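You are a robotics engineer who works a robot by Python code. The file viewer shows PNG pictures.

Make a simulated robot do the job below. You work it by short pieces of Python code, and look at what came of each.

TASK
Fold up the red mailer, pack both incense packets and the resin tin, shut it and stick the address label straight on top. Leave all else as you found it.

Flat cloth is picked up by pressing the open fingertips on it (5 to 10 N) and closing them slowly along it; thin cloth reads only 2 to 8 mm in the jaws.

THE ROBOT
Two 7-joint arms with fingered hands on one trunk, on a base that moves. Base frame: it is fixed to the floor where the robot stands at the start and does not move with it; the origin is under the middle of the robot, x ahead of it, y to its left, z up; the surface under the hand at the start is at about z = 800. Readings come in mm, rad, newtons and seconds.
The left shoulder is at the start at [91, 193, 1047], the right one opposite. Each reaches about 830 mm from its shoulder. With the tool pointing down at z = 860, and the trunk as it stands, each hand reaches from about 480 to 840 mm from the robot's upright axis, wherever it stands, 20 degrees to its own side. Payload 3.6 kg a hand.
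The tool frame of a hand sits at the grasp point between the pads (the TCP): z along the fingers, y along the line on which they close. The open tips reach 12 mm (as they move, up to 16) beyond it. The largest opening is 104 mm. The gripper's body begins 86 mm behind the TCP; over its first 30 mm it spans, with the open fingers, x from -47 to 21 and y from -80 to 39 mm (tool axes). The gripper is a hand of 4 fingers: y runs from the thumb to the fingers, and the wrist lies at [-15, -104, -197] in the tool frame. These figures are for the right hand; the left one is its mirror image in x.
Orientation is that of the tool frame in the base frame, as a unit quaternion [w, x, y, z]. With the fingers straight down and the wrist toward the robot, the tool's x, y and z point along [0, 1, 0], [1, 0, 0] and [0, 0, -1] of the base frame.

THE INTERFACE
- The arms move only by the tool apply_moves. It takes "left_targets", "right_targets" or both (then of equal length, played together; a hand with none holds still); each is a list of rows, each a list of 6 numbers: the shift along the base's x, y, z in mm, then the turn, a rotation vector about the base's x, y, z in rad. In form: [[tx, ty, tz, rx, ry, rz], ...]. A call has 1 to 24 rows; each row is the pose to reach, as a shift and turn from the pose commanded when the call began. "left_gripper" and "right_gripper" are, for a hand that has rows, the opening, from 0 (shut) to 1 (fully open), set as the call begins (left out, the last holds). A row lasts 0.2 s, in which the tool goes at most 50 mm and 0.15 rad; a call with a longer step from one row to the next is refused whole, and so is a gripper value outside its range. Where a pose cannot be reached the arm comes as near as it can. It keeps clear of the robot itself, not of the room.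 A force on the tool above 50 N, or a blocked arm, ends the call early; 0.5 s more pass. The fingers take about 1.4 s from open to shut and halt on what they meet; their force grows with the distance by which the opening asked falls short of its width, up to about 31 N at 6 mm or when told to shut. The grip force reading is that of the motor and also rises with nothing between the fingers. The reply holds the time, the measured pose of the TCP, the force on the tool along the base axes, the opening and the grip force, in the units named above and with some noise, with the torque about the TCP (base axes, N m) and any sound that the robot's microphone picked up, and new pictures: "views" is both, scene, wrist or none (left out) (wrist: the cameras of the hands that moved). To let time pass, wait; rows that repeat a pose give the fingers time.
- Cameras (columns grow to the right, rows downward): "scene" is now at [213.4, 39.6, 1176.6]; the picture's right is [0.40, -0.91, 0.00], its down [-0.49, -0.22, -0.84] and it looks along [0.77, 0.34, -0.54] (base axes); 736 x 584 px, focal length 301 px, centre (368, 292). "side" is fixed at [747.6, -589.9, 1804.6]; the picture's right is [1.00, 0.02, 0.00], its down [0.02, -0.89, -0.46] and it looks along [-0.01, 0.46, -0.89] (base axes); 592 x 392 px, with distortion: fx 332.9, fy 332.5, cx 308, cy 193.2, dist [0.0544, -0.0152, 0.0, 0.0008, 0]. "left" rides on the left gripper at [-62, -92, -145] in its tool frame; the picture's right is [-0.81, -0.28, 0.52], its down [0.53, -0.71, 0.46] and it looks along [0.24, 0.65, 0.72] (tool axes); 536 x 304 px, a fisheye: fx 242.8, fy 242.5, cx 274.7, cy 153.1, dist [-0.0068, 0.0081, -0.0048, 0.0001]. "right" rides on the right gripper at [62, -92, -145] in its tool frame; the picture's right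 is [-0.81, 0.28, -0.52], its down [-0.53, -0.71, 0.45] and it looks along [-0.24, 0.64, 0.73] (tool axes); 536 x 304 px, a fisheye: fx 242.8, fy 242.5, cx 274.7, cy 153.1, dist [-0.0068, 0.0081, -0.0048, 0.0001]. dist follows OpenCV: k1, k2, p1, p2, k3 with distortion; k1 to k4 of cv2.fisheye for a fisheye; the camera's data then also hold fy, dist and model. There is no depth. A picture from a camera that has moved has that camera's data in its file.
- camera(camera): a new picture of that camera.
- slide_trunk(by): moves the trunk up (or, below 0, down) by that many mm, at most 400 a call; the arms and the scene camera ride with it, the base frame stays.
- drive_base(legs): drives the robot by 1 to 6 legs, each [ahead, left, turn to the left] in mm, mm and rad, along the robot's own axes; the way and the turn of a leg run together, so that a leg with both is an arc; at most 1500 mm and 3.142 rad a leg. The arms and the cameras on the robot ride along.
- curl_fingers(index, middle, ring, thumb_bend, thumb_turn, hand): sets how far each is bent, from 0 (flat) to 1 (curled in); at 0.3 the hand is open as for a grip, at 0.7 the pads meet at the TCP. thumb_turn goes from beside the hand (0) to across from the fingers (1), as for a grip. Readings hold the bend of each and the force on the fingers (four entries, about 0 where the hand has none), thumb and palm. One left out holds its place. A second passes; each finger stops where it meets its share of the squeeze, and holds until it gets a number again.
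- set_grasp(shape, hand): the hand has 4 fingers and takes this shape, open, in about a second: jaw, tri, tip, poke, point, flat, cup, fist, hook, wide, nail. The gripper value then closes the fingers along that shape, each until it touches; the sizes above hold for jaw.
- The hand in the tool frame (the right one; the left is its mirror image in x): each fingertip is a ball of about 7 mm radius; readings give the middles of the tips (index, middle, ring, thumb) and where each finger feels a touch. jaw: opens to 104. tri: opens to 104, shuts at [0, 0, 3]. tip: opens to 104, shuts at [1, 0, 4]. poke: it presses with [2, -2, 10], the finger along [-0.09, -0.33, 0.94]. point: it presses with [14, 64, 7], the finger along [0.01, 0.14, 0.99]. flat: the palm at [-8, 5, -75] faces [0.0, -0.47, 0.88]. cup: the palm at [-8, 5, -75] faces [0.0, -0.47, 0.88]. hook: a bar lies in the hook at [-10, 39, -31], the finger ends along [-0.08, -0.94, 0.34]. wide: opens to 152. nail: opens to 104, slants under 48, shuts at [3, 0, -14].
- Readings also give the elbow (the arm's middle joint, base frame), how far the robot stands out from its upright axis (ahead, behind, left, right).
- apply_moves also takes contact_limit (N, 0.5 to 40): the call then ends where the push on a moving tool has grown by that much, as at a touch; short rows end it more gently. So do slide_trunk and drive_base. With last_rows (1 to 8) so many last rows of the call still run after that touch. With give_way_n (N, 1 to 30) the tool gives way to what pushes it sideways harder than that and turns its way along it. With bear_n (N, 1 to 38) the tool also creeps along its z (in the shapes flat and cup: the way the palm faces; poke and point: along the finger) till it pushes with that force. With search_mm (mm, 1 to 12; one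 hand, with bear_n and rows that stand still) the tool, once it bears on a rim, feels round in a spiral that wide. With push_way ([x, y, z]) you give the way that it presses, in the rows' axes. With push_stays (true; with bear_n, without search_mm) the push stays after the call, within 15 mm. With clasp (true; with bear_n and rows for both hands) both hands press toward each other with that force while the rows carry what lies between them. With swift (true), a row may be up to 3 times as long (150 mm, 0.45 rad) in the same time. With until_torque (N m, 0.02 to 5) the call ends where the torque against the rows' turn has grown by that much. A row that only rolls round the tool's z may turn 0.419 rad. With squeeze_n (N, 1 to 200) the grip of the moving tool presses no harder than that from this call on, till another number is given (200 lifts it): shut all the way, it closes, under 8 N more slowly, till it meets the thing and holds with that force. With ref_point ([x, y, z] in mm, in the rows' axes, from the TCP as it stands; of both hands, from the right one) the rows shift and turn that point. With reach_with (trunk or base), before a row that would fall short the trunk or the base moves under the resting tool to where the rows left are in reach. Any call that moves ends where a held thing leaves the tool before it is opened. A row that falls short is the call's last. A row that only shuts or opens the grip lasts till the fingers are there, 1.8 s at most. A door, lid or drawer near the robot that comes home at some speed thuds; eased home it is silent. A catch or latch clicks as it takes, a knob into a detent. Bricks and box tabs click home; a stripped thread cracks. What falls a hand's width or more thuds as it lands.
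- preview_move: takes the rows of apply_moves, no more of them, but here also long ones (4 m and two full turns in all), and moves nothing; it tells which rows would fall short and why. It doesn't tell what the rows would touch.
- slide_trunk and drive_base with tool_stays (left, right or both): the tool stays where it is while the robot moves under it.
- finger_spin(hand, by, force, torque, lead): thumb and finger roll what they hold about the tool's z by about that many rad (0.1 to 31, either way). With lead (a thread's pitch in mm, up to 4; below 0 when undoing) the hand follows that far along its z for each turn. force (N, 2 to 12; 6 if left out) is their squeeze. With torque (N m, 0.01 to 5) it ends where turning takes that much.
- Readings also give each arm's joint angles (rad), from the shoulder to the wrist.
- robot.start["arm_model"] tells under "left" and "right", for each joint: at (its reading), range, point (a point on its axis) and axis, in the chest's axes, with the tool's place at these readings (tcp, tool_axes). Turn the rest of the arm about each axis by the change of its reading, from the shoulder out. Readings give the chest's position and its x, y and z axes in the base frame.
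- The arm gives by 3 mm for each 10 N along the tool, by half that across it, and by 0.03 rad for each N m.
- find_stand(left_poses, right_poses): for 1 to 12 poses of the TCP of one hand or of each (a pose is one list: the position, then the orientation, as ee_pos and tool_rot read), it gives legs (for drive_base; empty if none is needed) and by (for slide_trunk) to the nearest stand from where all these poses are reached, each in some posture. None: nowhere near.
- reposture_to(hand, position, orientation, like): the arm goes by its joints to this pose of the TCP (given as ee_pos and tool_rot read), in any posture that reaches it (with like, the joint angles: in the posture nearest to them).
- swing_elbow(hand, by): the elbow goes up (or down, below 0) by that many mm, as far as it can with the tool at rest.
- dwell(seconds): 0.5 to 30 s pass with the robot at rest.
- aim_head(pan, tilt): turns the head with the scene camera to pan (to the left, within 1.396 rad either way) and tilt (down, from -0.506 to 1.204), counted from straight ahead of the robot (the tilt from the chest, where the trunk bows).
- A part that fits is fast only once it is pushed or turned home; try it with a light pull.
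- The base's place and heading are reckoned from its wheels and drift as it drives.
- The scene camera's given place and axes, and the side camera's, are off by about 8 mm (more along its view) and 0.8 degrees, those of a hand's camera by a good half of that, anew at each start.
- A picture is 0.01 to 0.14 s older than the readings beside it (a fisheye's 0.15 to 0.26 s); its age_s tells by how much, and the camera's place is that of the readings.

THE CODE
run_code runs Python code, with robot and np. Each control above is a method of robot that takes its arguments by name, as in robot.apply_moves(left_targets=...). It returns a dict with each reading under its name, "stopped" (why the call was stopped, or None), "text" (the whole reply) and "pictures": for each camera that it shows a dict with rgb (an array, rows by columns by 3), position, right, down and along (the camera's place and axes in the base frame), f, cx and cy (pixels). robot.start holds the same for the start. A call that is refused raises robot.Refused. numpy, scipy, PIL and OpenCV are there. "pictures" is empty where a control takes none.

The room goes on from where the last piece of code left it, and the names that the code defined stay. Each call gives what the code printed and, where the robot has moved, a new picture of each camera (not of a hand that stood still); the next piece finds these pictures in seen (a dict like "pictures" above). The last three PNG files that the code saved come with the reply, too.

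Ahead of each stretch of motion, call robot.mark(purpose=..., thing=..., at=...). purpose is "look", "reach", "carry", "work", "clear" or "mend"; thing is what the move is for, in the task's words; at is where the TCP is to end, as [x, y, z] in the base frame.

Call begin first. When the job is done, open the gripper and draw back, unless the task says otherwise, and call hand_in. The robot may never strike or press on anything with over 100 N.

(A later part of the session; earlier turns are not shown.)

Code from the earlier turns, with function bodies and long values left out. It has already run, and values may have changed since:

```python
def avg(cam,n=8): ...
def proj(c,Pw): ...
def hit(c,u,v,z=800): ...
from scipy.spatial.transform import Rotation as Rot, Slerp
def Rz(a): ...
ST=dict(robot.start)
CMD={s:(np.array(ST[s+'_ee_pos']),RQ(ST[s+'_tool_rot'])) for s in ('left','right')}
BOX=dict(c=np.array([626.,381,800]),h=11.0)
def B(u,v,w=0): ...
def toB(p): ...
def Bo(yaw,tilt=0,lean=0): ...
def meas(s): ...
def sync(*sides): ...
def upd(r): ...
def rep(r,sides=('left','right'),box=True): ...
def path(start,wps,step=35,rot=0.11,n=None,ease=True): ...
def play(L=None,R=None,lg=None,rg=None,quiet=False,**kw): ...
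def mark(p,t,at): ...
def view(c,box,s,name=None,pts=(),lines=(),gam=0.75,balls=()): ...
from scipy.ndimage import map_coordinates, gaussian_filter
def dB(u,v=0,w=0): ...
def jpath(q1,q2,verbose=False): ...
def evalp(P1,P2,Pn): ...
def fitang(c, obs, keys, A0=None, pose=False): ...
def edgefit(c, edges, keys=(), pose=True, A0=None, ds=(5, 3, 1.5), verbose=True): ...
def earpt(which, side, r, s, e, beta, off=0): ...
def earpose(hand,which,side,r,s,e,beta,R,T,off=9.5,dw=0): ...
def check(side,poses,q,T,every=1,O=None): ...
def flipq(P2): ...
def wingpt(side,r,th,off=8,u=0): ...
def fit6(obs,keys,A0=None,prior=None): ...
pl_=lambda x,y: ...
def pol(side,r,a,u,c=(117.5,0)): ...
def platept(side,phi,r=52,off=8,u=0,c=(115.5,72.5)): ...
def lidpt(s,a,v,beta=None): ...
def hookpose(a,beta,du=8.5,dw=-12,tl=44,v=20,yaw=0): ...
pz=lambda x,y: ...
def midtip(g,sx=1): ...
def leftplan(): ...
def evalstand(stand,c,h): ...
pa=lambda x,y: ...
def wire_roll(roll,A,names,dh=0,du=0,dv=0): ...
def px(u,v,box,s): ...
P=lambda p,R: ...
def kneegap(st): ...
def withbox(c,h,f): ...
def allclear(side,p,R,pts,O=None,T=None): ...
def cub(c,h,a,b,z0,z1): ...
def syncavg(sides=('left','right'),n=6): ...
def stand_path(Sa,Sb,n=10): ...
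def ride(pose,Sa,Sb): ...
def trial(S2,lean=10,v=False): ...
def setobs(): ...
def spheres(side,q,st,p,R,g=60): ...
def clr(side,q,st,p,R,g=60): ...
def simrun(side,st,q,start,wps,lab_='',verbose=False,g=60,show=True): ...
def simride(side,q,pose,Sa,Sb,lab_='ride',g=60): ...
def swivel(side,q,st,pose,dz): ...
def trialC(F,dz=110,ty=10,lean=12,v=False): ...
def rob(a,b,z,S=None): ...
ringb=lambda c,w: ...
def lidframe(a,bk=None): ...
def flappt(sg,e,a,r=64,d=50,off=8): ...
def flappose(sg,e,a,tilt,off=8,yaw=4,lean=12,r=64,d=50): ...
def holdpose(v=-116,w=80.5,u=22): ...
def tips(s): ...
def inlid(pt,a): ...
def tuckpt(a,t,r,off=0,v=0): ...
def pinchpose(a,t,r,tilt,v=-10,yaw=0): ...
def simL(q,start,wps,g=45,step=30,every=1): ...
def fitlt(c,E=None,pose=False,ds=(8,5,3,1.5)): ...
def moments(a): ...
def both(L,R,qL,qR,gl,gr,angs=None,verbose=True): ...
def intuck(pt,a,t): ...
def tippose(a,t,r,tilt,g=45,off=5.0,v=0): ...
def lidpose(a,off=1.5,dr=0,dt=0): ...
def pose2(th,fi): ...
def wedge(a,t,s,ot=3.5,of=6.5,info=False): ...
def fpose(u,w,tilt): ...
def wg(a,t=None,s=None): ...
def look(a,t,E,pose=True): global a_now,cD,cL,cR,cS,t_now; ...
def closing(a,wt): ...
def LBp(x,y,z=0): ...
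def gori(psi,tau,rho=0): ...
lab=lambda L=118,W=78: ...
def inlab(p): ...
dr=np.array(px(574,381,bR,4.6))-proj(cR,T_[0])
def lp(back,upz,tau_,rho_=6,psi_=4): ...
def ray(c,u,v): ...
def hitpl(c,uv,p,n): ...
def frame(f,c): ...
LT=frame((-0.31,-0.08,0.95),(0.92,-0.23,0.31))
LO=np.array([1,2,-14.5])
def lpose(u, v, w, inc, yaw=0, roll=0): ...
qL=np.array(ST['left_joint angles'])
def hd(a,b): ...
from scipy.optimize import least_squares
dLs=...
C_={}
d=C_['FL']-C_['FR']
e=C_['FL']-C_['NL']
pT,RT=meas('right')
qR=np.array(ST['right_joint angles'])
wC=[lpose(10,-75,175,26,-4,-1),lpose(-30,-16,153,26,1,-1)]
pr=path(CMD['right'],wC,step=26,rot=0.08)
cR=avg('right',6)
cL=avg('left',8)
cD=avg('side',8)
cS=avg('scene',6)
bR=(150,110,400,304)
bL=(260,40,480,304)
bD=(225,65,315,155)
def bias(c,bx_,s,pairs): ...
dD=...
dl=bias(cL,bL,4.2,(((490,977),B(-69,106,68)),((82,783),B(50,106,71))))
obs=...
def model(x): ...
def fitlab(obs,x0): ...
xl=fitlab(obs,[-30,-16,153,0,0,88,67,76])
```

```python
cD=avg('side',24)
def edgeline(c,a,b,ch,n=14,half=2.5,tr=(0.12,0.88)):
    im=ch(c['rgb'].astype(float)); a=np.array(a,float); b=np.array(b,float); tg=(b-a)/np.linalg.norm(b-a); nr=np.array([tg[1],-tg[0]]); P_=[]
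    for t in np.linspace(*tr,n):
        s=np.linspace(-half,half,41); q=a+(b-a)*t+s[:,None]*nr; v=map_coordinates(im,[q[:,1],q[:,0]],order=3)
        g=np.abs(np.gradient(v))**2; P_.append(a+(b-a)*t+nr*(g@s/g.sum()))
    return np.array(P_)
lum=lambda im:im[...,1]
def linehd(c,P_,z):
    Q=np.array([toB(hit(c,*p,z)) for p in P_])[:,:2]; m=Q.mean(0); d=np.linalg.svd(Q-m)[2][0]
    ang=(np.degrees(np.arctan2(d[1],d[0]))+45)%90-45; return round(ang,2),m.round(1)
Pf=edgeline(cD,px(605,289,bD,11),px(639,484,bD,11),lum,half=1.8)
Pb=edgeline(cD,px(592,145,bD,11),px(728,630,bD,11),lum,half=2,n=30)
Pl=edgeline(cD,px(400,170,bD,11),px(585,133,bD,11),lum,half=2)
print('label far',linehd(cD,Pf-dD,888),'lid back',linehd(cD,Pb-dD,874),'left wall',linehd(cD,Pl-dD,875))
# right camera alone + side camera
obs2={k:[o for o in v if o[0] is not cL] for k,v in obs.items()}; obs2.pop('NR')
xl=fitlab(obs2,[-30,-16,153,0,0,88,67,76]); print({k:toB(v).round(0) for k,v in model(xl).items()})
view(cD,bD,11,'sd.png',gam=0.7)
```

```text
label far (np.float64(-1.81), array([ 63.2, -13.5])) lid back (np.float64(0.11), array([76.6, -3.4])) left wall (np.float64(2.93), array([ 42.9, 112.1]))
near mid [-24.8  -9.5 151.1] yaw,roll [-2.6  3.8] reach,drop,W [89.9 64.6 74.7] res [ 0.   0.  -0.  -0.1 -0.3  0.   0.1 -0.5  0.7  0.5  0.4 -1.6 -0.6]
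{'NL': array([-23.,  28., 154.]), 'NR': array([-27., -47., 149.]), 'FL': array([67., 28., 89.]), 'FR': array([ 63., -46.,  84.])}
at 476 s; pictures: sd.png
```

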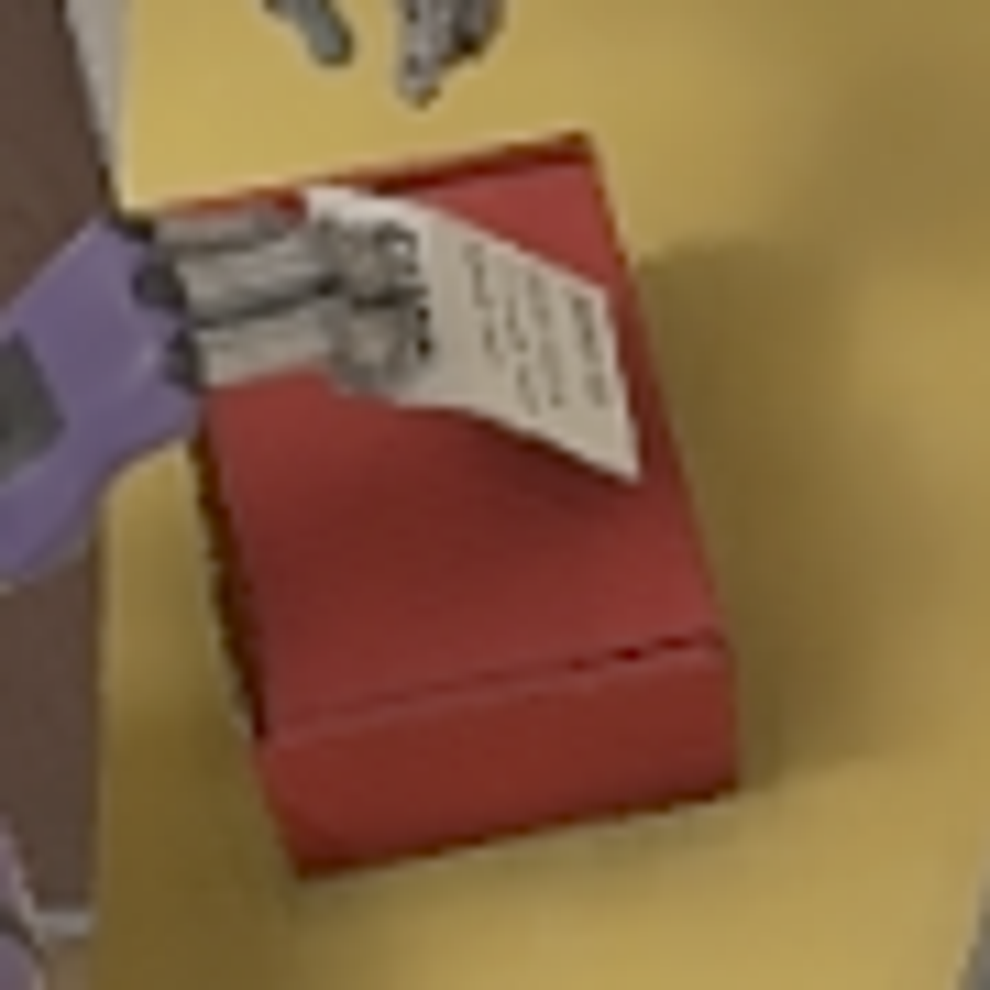

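```python
pT,RT=meas('right')
Rl=Rz(BOX['h']-2.6)@Rot.from_euler('x',3.3,degrees=True).as_matrix()@Rot.from_euler('y',26,degrees=True).as_matrix()
LT=RT.T@Rl; LO=RT.T@(B(-25,-9.5,151)-pT); ER=np.array([2.1,2.2,-0.3])
def lp2(u,v,w,inc,yaw=0,roll=0):
    p,R=lpose(u,v,w,inc,yaw,roll); return (p-ER,R)
rows=[lp2(-27,-12.5,148,26,-1.2,1.5),lp2(-28.5,-15,144,26),lp2(-29,-15,140,26),lp2(-29,-15,136,26),lp2(-31,-15,132,26),lp2(-34,-15,127,26),lp2(-37,-15,122,26),lp2(-40,-15,117,26),lp2(-43,-15,112,26),lp2(-45,-15,108,26)]
qR=np.array(ST['right_joint angles']); _=both([CMD['left']]*3,[rows[3],rows[-1],lp2(-48,-15,100,26)],qL,qR,20,2)
r=play(R=rows,contact_limit=5)
cR=avg('right',6); cL=avg('left',8); cD=avg('side',20); cS=avg('scene',6)
view(cR,bR,4.6,'r.png',gam=0.6)
view(cL,bL,4.2,'l.png',gam=0.65)
view(cD,bD,11,'sd.png',gam=0.7)
```

```text
0 True True arm 72 L [  8.  85. 150.] [64, 170, 66, 242, 74] R [-21. -18. 132.] [61, 197, 58, 8, 32, 48]
1 True True arm 86 L [  8.  85. 150.] [64, 170, 66, 242, 74] R [-37. -18. 104.] [61, 203, 68, -1, 27, 45]
2 True True arm 91 L [  8.  85. 150.] [64, 170, 66, 242, 74] R [-40. -18.  96.] [61, 204, 70, 1, 26, 44]
  >> right joints allow a turn about the tool's z of: [2.443, -2.443]
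 right: t=478.5 p=[527.  221.2 904.3] box=[-34.9 -15.8 102.3] err=[ 1.8  2.3 -1.4] 0.006 F=[0.4, -0.4, 0.2] gap=0.0 g=9.7 ff=[5.5, 2.3, 0.0, 0.0, 7.7, 0.1]
     q=[1.578, 0.361, -1.613, 2.007, -0.935, -1.55, 1.82] elbow=[439.0, -169.1, 877.8]
     right_touch [[6.4, -0.6, 3.4], [-10.7, -0.1, 1.9], None, [0.8, -0.9, 3.3]]
at 479 s; pictures: scene, right, side, r.png, l.png, sd.png
```

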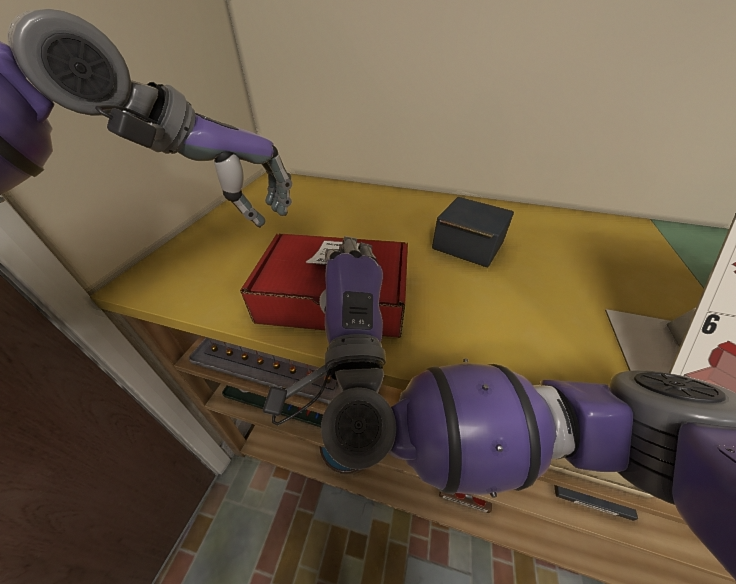

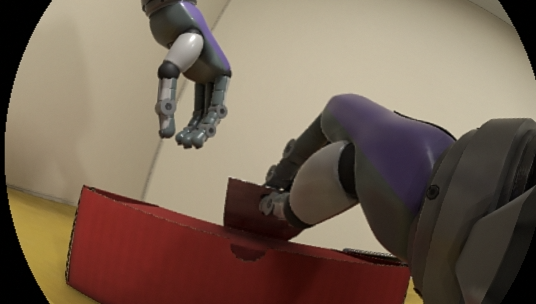

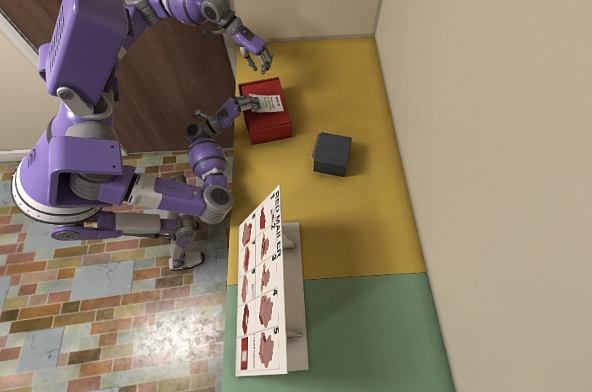

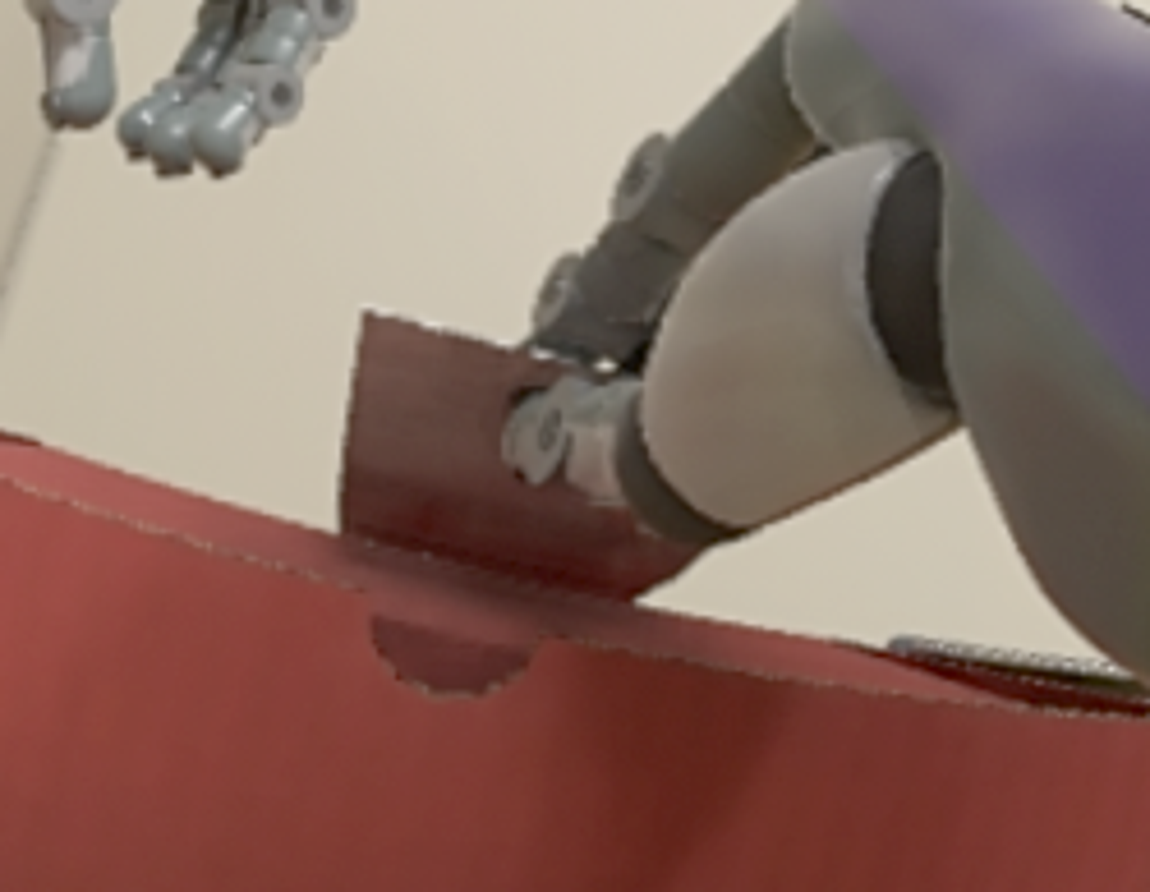

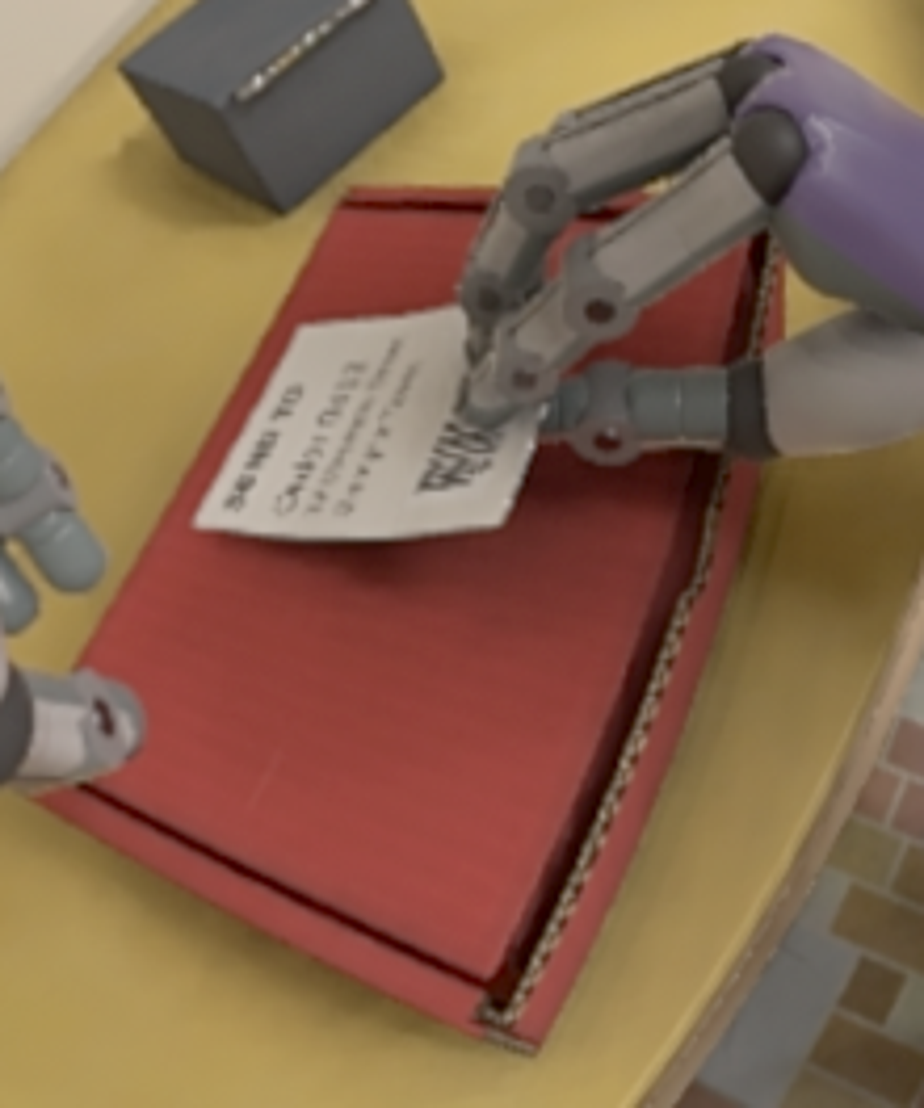

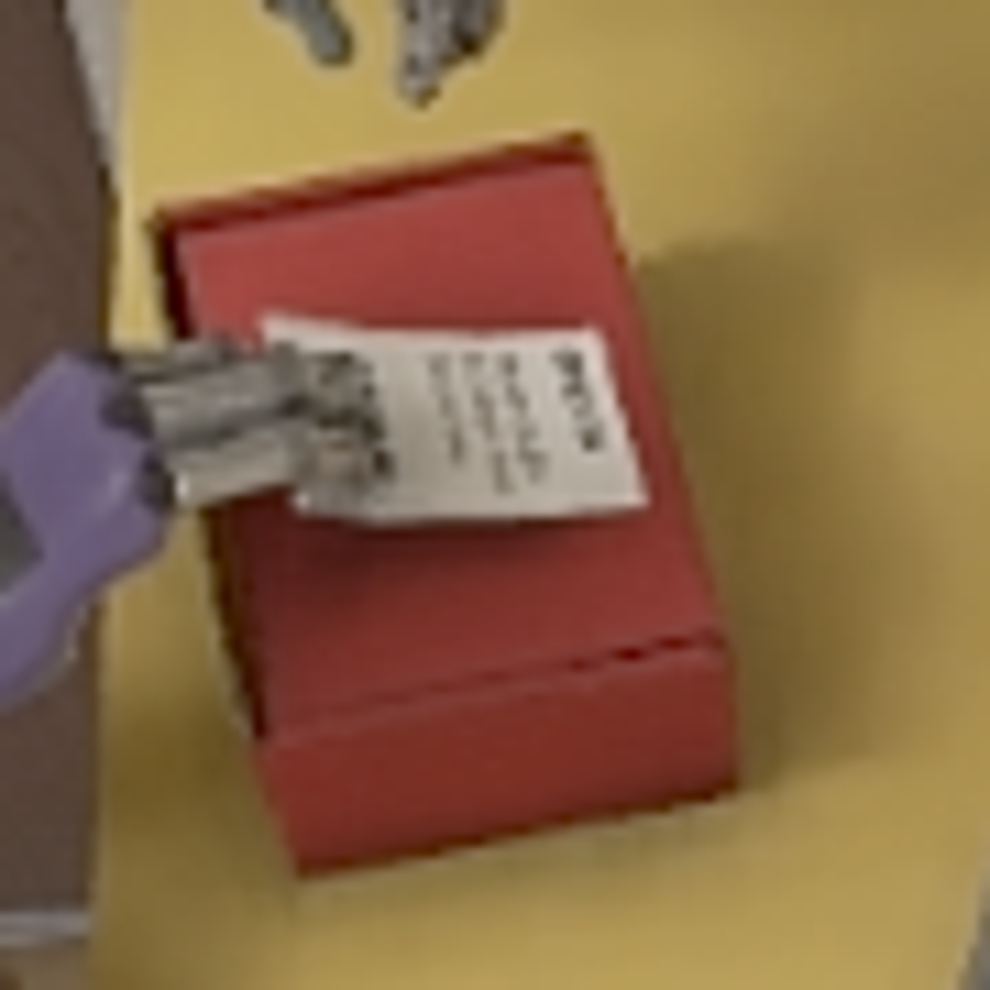

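```python
Pf=edgeline(cD,px(596,330,bD,11),px(648,505,bD,11),lum,half=1.8)
Pb=edgeline(cD,px(592,145,bD,11),px(728,630,bD,11),lum,half=2,n=30)
print('side: label far',linehd(cD,Pf-dD,874.5),'lid back',linehd(cD,Pb-dD,874))
Pf=edgeline(cL,px(193,527,bL,4.2),px(299,326,bL,4.2),lum,half=2.5,n=25)
Pb=np.vstack([edgeline(cL,px(*a,bL,4.2),px(*b,bL,4.2),lum,half=2.5,n=10) for a,b in (((85,655),(165,515)),((165,515),(250,360)),((250,360),(335,212)))])
print('left: label far',linehd(cL,Pf,874.5),'lid back',linehd(cL,Pb,874))
print([toB(hit(cL,*px(*q,bL,4.2),874.5)).round(1) for q in ((193,527),(299,326))],[toB(hit(cD,*(np.array(px(*q,bD,11))-dD),874.5)).round(1) for q in ((596,330),(648,505))])
bS2=(285,225,385,285); view(cS,bS2,11,'s.png',gam=0.7)
```

```text
side: label far (np.float64(2.54), array([ 61.7, -14.2])) lid back (np.float64(-0.21), array([77.5, -3.3]))
left: label far (np.float64(0.06), array([ 65.7, -17.1])) lid back (np.float64(0.1), array([ 78.2, -14.6]))
[array([64.6, 18.8, 72.5]), array([ 66.5, -56. ,  72.5])] [array([61.3, 25. , 72.5]), array([ 62.8, -52.4,  72.5])]
at 479 s; pictures: s.png
```

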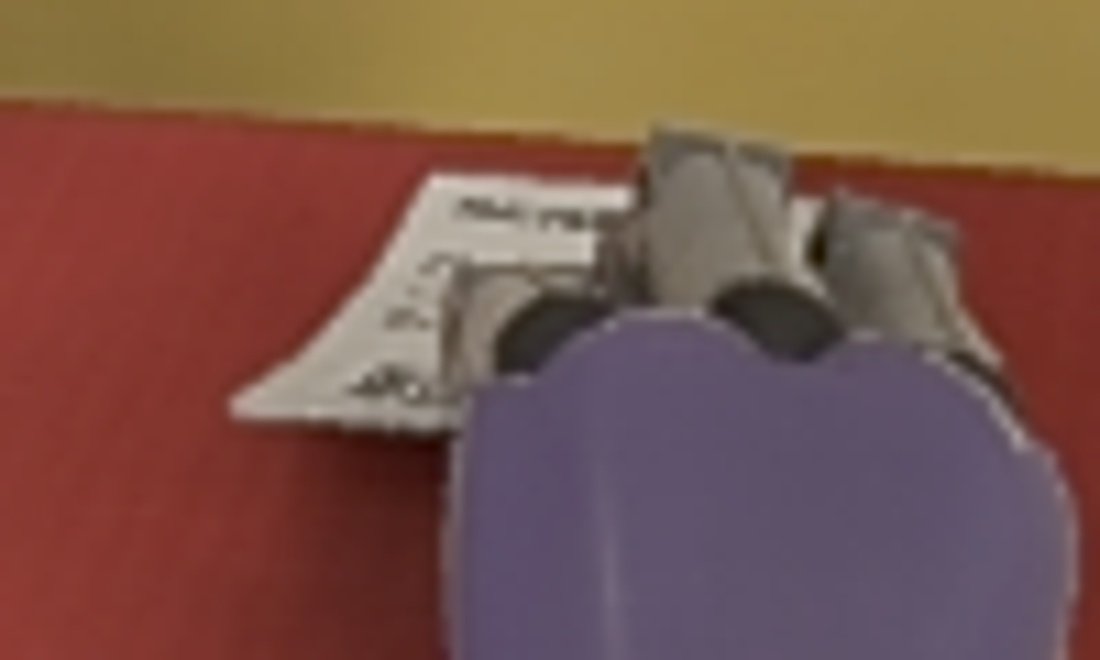

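```python
Rw=Bo(-62,-10,0); MT=np.array([11,17,4.5])
def wipe(u,dw=0): return (B(u,-11,71+7+dw-(77-u)*0.012)-Rw@MT-np.array([-0.5,-1,0.5]),Rw)
wL=[(B(25,30,128),Bo(-54,-3,0)),wipe(52,14),wipe(52,6)]
qL=np.array(ST['left_joint angles']); qR=np.array(ST['right_joint angles'])
pl=path(CMD['left'],wL,step=18,rot=0.08)
q1,q2=both(pl,[CMD['right']]*len(pl),qL,qR,20,2)
Rs_=Bo(10,54,0); ps_=B(-88,-14,57)-Rs_@np.array([6,14,4.])-ER
p0,R0_=CMD['right']
wRel=[(p0+dB(-8,0,2),R0_),(p0+dB(-30,0,2),R0_),(p0+dB(-58,-1,-10),Bo(13,62,-8)),(ps_+dB(-4,0,6),Rs_),(ps_,Rs_)]
pr=path(CMD['right'],wRel,step=14,rot=0.08); print('release')
q1,q2=both([wipe(52)]*len(pr),pr,q1,q2,20,14)
print('wipe'); pw=[wipe(u) for u in (52,25,0,-25,-42)]
_=both(pw,[(ps_,Rs_)]*len(pw),q1,q2,20,14)
print([toB(wipe(-42)[0]+Rw@np.array(t)).round(0) for t in ST['left_fingertips']])
```

```text
0 True True arm 80 L [ 10.  78. 149.] [69, 170, 65, 243, 74] R [-37. -18. 104.] [61, 203, 68, -1, 27, 45]
1 True True arm 73 L [ 13.  68. 146.] [76, 170, 63, 243, 73] R [-37. -18. 104.] [61, 203, 68, -1, 27, 45]
2 True True arm 65 L [ 16.  57. 142.] [86, 168, 59, 242, 73] R [-37. -18. 104.] [61, 203, 68, -1, 27, 45]
3 True True arm 58 L [ 20.  44. 136.] [99, 165, 54, 239, 73] R [-37. -18. 104.] [61, 203, 68, -1, 27, 45]
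4 True True arm 52 L [ 25.  31. 129.] [114, 162, 46, 235, 73] R [-37. -18. 104.] [61, 203, 68, -1, 27, 45]
5 True True arm 51 L [ 30.  16. 120.] [131, 157, 36, 229, 73] R [-37. -18. 104.] [61, 203, 68, -1, 27, 45]
6 True True arm 49 L [ 34.   4. 110.] [147, 149, 26, 221, 73] R [-37. -18. 104.] [61, 203, 68, -1, 27, 45]
7 True True arm 49 L [ 35.  -1. 100.] [157, 141, 16, 213, 72] R [-37. -18. 104.] [61, 203, 68, -1, 27, 45]
8 True True arm 49 L [36. -1. 91.] [156, 131, 7, 204, 73] R [-37. -18. 104.] [61, 203, 68, -1, 27, 45]
release
0 True True arm 52 L [36. -1. 85.] [156, 125, 1, 198, 74] R [-46. -18. 106.] [61, 208, 76, 6, 27, 43]
1 True True arm 59 L [36. -1. 85.] [156, 125, 1, 198, 74] R [-56. -17. 106.] [62, 216, 86, 4, 27, 41]
2 True True arm 67 L [36. -1. 85.] [156, 125, 1, 198, 74] R [-67. -18. 106.] [63, 225, 97, 10, 27, 39]
3 True True arm 73 L [36. -1. 85.] [156, 125, 1, 198, 74] R [-74. -18. 105.] [66, 232, 107, 11, 26, 34]
4 True True arm 79 L [36. -1. 85.] [156, 125, 1, 198, 74] R [-81. -18. 104.] [70, 239, 117, 11, 26, 30]
5 True True arm 84 L [36. -1. 85.] [156, 125, 1, 198, 74] R [-88. -18. 101.] [75, 244, 124, 11, 26, 24]
6 True True arm 89 L [36. -1. 85.] [156, 125, 1, 198, 74] R [-93. -18.  96.] [81, 249, 126, 13, 26, 19]
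7 True True arm 94 L [36. -1. 85.] [156, 125, 1, 198, 74] R [-97. -19.  91.] [83, 251, 129, 15, 26, 17]
8 True True arm 105 L [36. -1. 85.] [156, 125, 1, 198, 74] R [-101.  -21.   79.] [79, 251, 134, 13, 26, 19]
9 True True arm 109 L [36. -1. 85.] [156, 125, 1, 198, 74] R [-104.  -23.   66.] [75, 252, 138, 5, 27, 21]
10 True True arm 111 L [36. -1. 85.] [156, 125, 1, 198, 74] R [-105.  -23.   56.] [72, 252, 137, 5, 28, 23]
11 True True arm 108 L [36. -1. 85.] [156, 125, 1, 198, 74] R [-101.  -23.   48.] [70, 248, 132, 1, 27, 25]
wipe
0 True True arm 108 L [36. -1. 85.] [156, 125, 1, 198, 74] R [-101.  -23.   48.] [70, 248, 132, 1, 27, 25]
1 True True arm 83 L [ 9. -1. 84.] [136, 125, 0, 198, 76] R [-101.  -23.   48.] [70, 248, 132, 1, 27, 25]
2 True True arm 60 L [-16.  -1.  84.] [122, 125, 1, 197, 76] R [-101.  -23.   48.] [70, 248, 132, 1, 27, 25]
3 True True arm 40 L [-41.  -1.  84.] [109, 125, 0, 197, 75] R [-101.  -23.   48.] [70, 248, 132, 1, 27, 25]
4 True True arm 24 L [-58.  -1.  83.] [101, 123, 0, 197, 75] R [-101.  -23.   48.] [70, 248, 132, 1, 27, 25]
[array([-56., -18.,  77.]), array([-42., -10.,  76.]), array([-26.,  -4.,  81.]), array([-68.,  15.,  83.])]
at 479 s; pictures: none, as the robot has not moved
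```

```python
mark('reach','far end of the address label',wipe(52)[0])
r=play(L=pl); rep(r,['right'])
cR=avg('right',4); cL=avg('left',8); cD=avg('side',16); cS=avg('scene',6)
view(cL,(170,90,420,304),4.6,'l.png',gam=0.65,balls=tips('left'))
view(cD,bD,11,'sd.png',gam=0.7); view(cS,bS2,11,'s.png',gam=0.7)
print([toB(t).round(1) for t in tips('left')])
```

```text
>> left joints allow a turn about the tool's z of: [0.698, -2.793]
 left: t=480.7 p=[590.5 252.1 892.3] box=[34.4 -2.5 90.3] err=[-0.7 -1.5 -0.3] 0.011 F=[0.3, -0.4, 0.5] gap=19.0 g=0.1 ff=[0.1, 0.1, 0.0, 0.1, 0.1, 0.0]
     q=[2.21, 0.476, -1.442, 1.223, 1.744, -1.271, -0.436] elbow=[279.5, 397.7, 1062.7]
  >> left joints allow a turn about the tool's z of: [0.698, -2.793]
 right: t=480.7 p=[527.1 221.3 904.2] box=[-34.8 -15.7 102.2] err=[ 1.9  2.4 -1.5] 0.002 F=[0.4, 0.1, -0.1] gap=0.0 g=9.9 ff=[5.5, 2.4, 0.1, 0.0, 7.7, 0.0]
     q=[1.578, 0.361, -1.613, 2.007, -0.934, -1.55, 1.82] elbow=[439.0, -169.1, 877.8]
     right_touch [[6.3, -0.5, 3.1], [-11.4, 0.2, 2.3], None, [1.6, -1.9, 3.2]]
[array([ 36.9, -19.3,  83.6]), array([ 51.3, -11.6,  82.9]), array([66.5, -5. , 87.6]), array([25.3, 13.6, 89.8])]
at 481 s; pictures: scene, left, side, l.png, sd.png, s.png
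```

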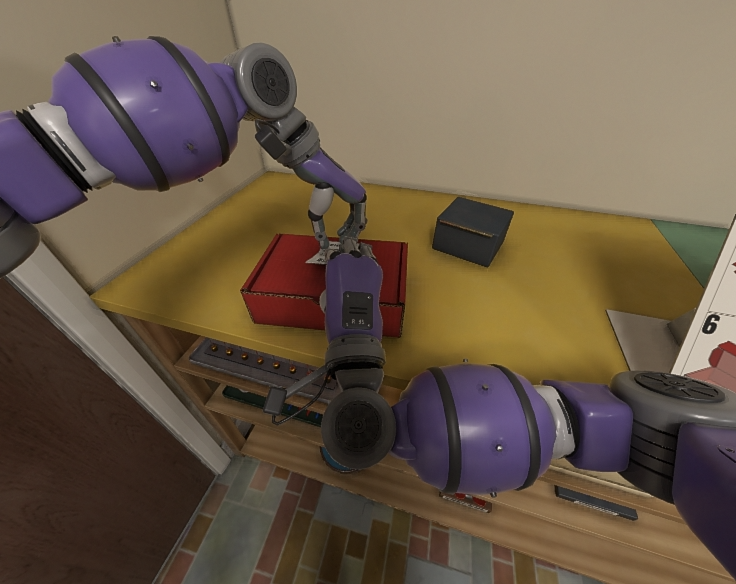

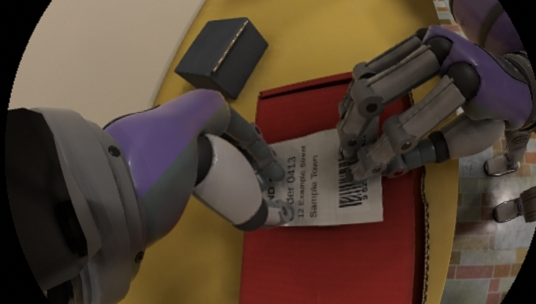

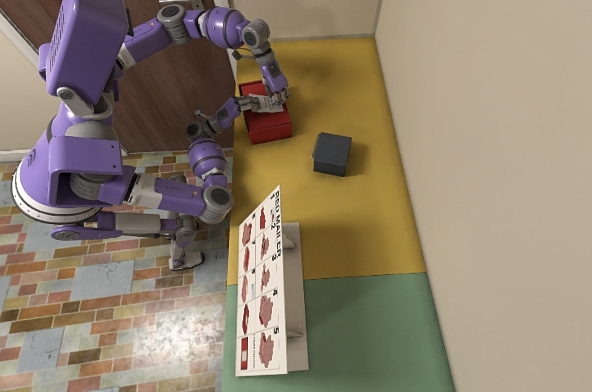

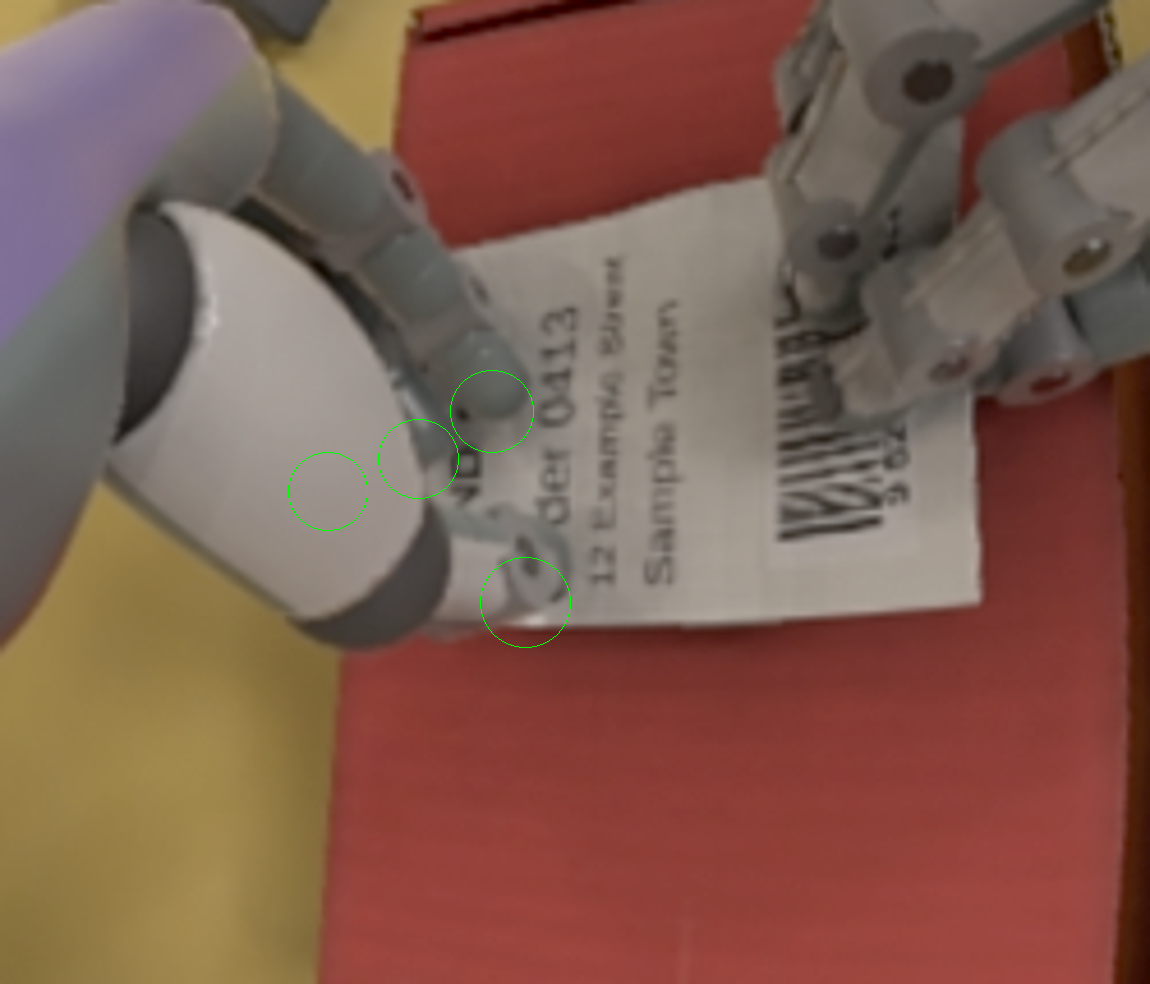

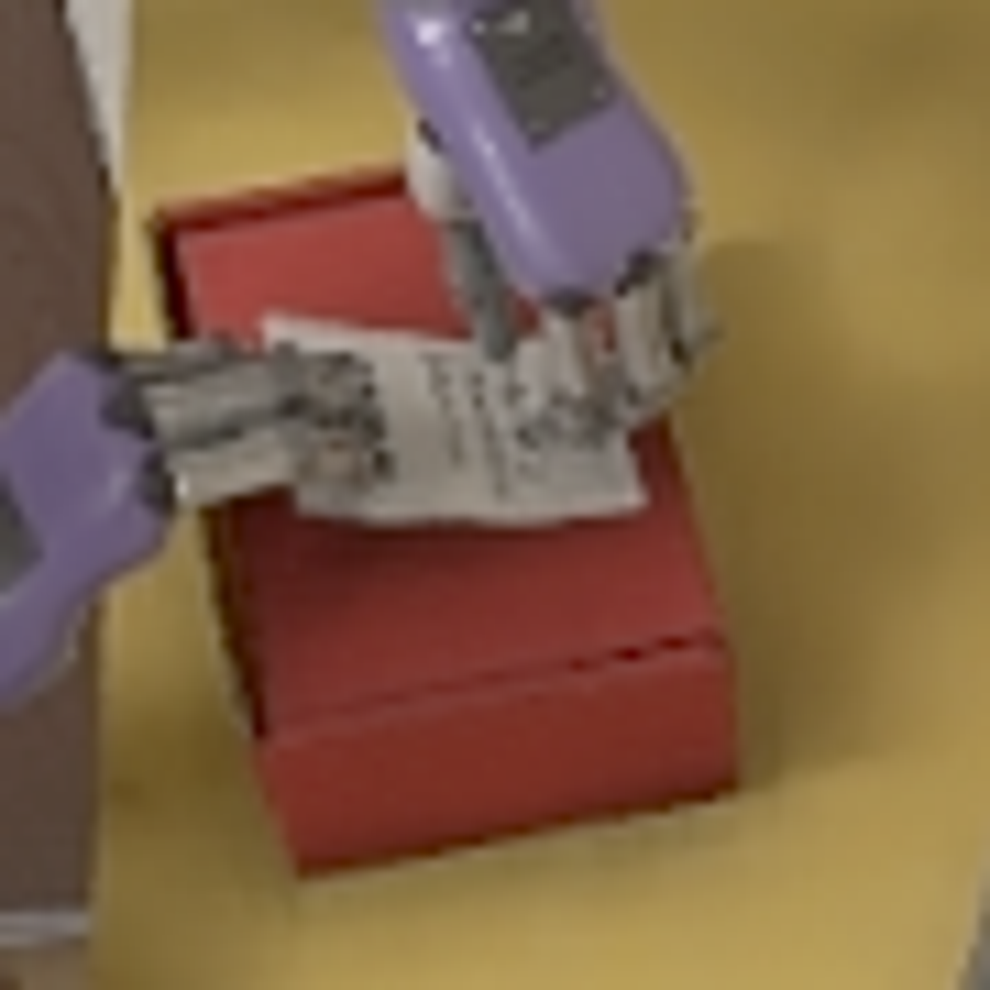

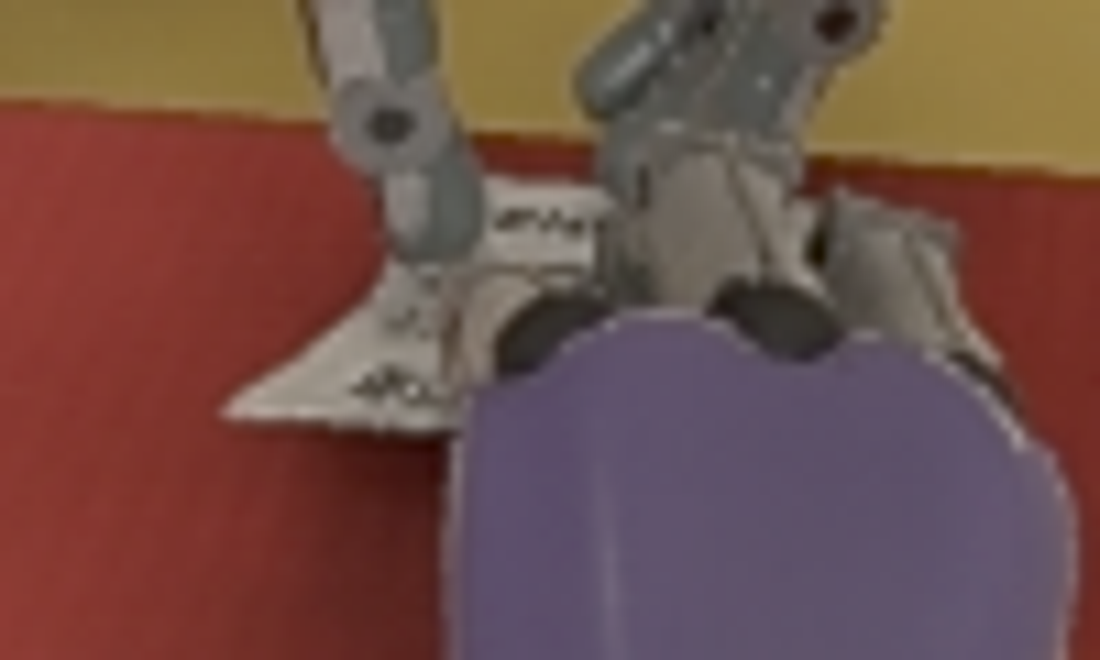

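```python
mark('work','press the address label on',wipe(52)[0])
r=upd(robot.apply_moves(left_targets=[[0.5,0.2,-2,0,0,0],[1,0.3,-4,0,0,0]]+[[1,0.3,-5,0,0,0]]*2,bear_n=8,push_way=[0,0,-1],push_stays=True)); sync('left'); rep(r)
print([toB(t).round(1) for t in tips('left')])
Fz=ST['left_contact_force'][2]
if Fz>4:
    mark('clear','address label',ps_)
    pr=path(CMD['right'],wRel,step=14,rot=0.09)
    r=play(R=[(p0+dB(-1,0,1),R0_)]+pr,rg=14/152,contact_limit=None) if False else play(R=[(p0+dB(-1,0,1),R0_)]+pr,rg=14/152)
    rep(r,['left'])
cR=avg('right',4); cL=avg('left',8); cD=avg('side',16); cS=avg('scene',6)
view(cL,(170,60,460,304),4,'l.png',gam=0.65)
view(cD,bD,11,'sd.png',gam=0.7); view(cS,(232,200,432,350),5.5,'s.png',gam=0.7)
print([toB(t).round(1) for t in tips('right')])
```

```text
>> left joints allow a turn about the tool's z of: [0.698, -2.793]
 left: t=482.0 p=[592.3 251.3 886.7] box=[36.  -3.7 84.7] err=[0. 0. 0.] 0.000 F=[-0.7, -1.3, 10.2] gap=19.6 g=0.1 ff=[9.7, 1.1, 0.0, 0.0, 0.0, 0.1]
     q=[2.196, 0.475, -1.438, 1.222, 1.738, -1.257, -0.443] elbow=[280.0, 396.3, 1059.2]
     left_still pressing with 8
     left_touch [[-6.8, 14.6, 12.5], [10.7, 14.4, 11.7], None, None]
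 right: t=482.0 p=[527.1 221.  904.1] box=[-34.9 -16.  102.1] err=[ 1.9  2.1 -1.6] 0.003 F=[1.1, 1.3, -0.6] gap=0.0 g=10.0 ff=[5.0, 2.4, 0.0, 0.0, 7.5, 0.1]
     q=[1.578, 0.361, -1.613, 2.005, -0.934, -1.55, 1.822] elbow=[439.0, -169.1, 877.8]
     right_touch [[6.0, -1.2, 3.2], [-11.3, 0.0, 1.7], None, [1.0, -1.6, 3.8]]
[array([ 37. , -19.1,  78.8]), array([ 53.8, -12.6,  79.6]), array([68.1, -6.3, 82.3]), array([26.9, 12.3, 84. ])]
  >> right joints allow a turn about the tool's z of: [1.571, -3.665]
 right: t=485.1 p=[462.9 198.5 871.2] box=[-102.7  -21.    69.2] err=[-2.4  1.9 20.9] 0.035 F=[-1.1, 2.1, 43.9] gap=10.9 g=0.0 ff=[4.9, 3.1, 0.8, 0.0, 44.3, 0.0]
     q=[1.351, 0.293, -1.477, 2.213, -0.833, -1.646, 1.278] elbow=[394.8, -161.1, 826.2]
     right_touch [[6.6, 13.4, 5.6], [-10.6, 12.1, 5.0], [-26.7, 9.7, -0.4], [1.8, -2.4, -6.0]]
  >> right joints allow a turn about the tool's z of: [1.571, -3.665]
 left: t=485.1 p=[589.6 251.4 888.4] box=[33.4 -2.9 86.4] err=[-2.7  0.1  1.7] 0.006 F=[-0.6, 0.3, 7.3] gap=21.0 g=0.1 ff=[7.5, 0.0, 0.1, 0.1, 0.1, 0.0]
     q=[2.199, 0.475, -1.438, 1.222, 1.733, -1.26, -0.443] elbow=[279.2, 398.0, 1062.8]
     left_still pressing with 8
     left_touch [[-9.5, 18.9, 11.9], None, None, None]
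[array([-89.6, -13.1,  81.9]), array([-87.4, -30.2,  79.4]), array([-89.1, -46.9,  81. ]), array([-102.8,  -17.6,   77.4])]
at 485 s; pictures: scene, right, left, side, l.png, sd.png, s.png
```

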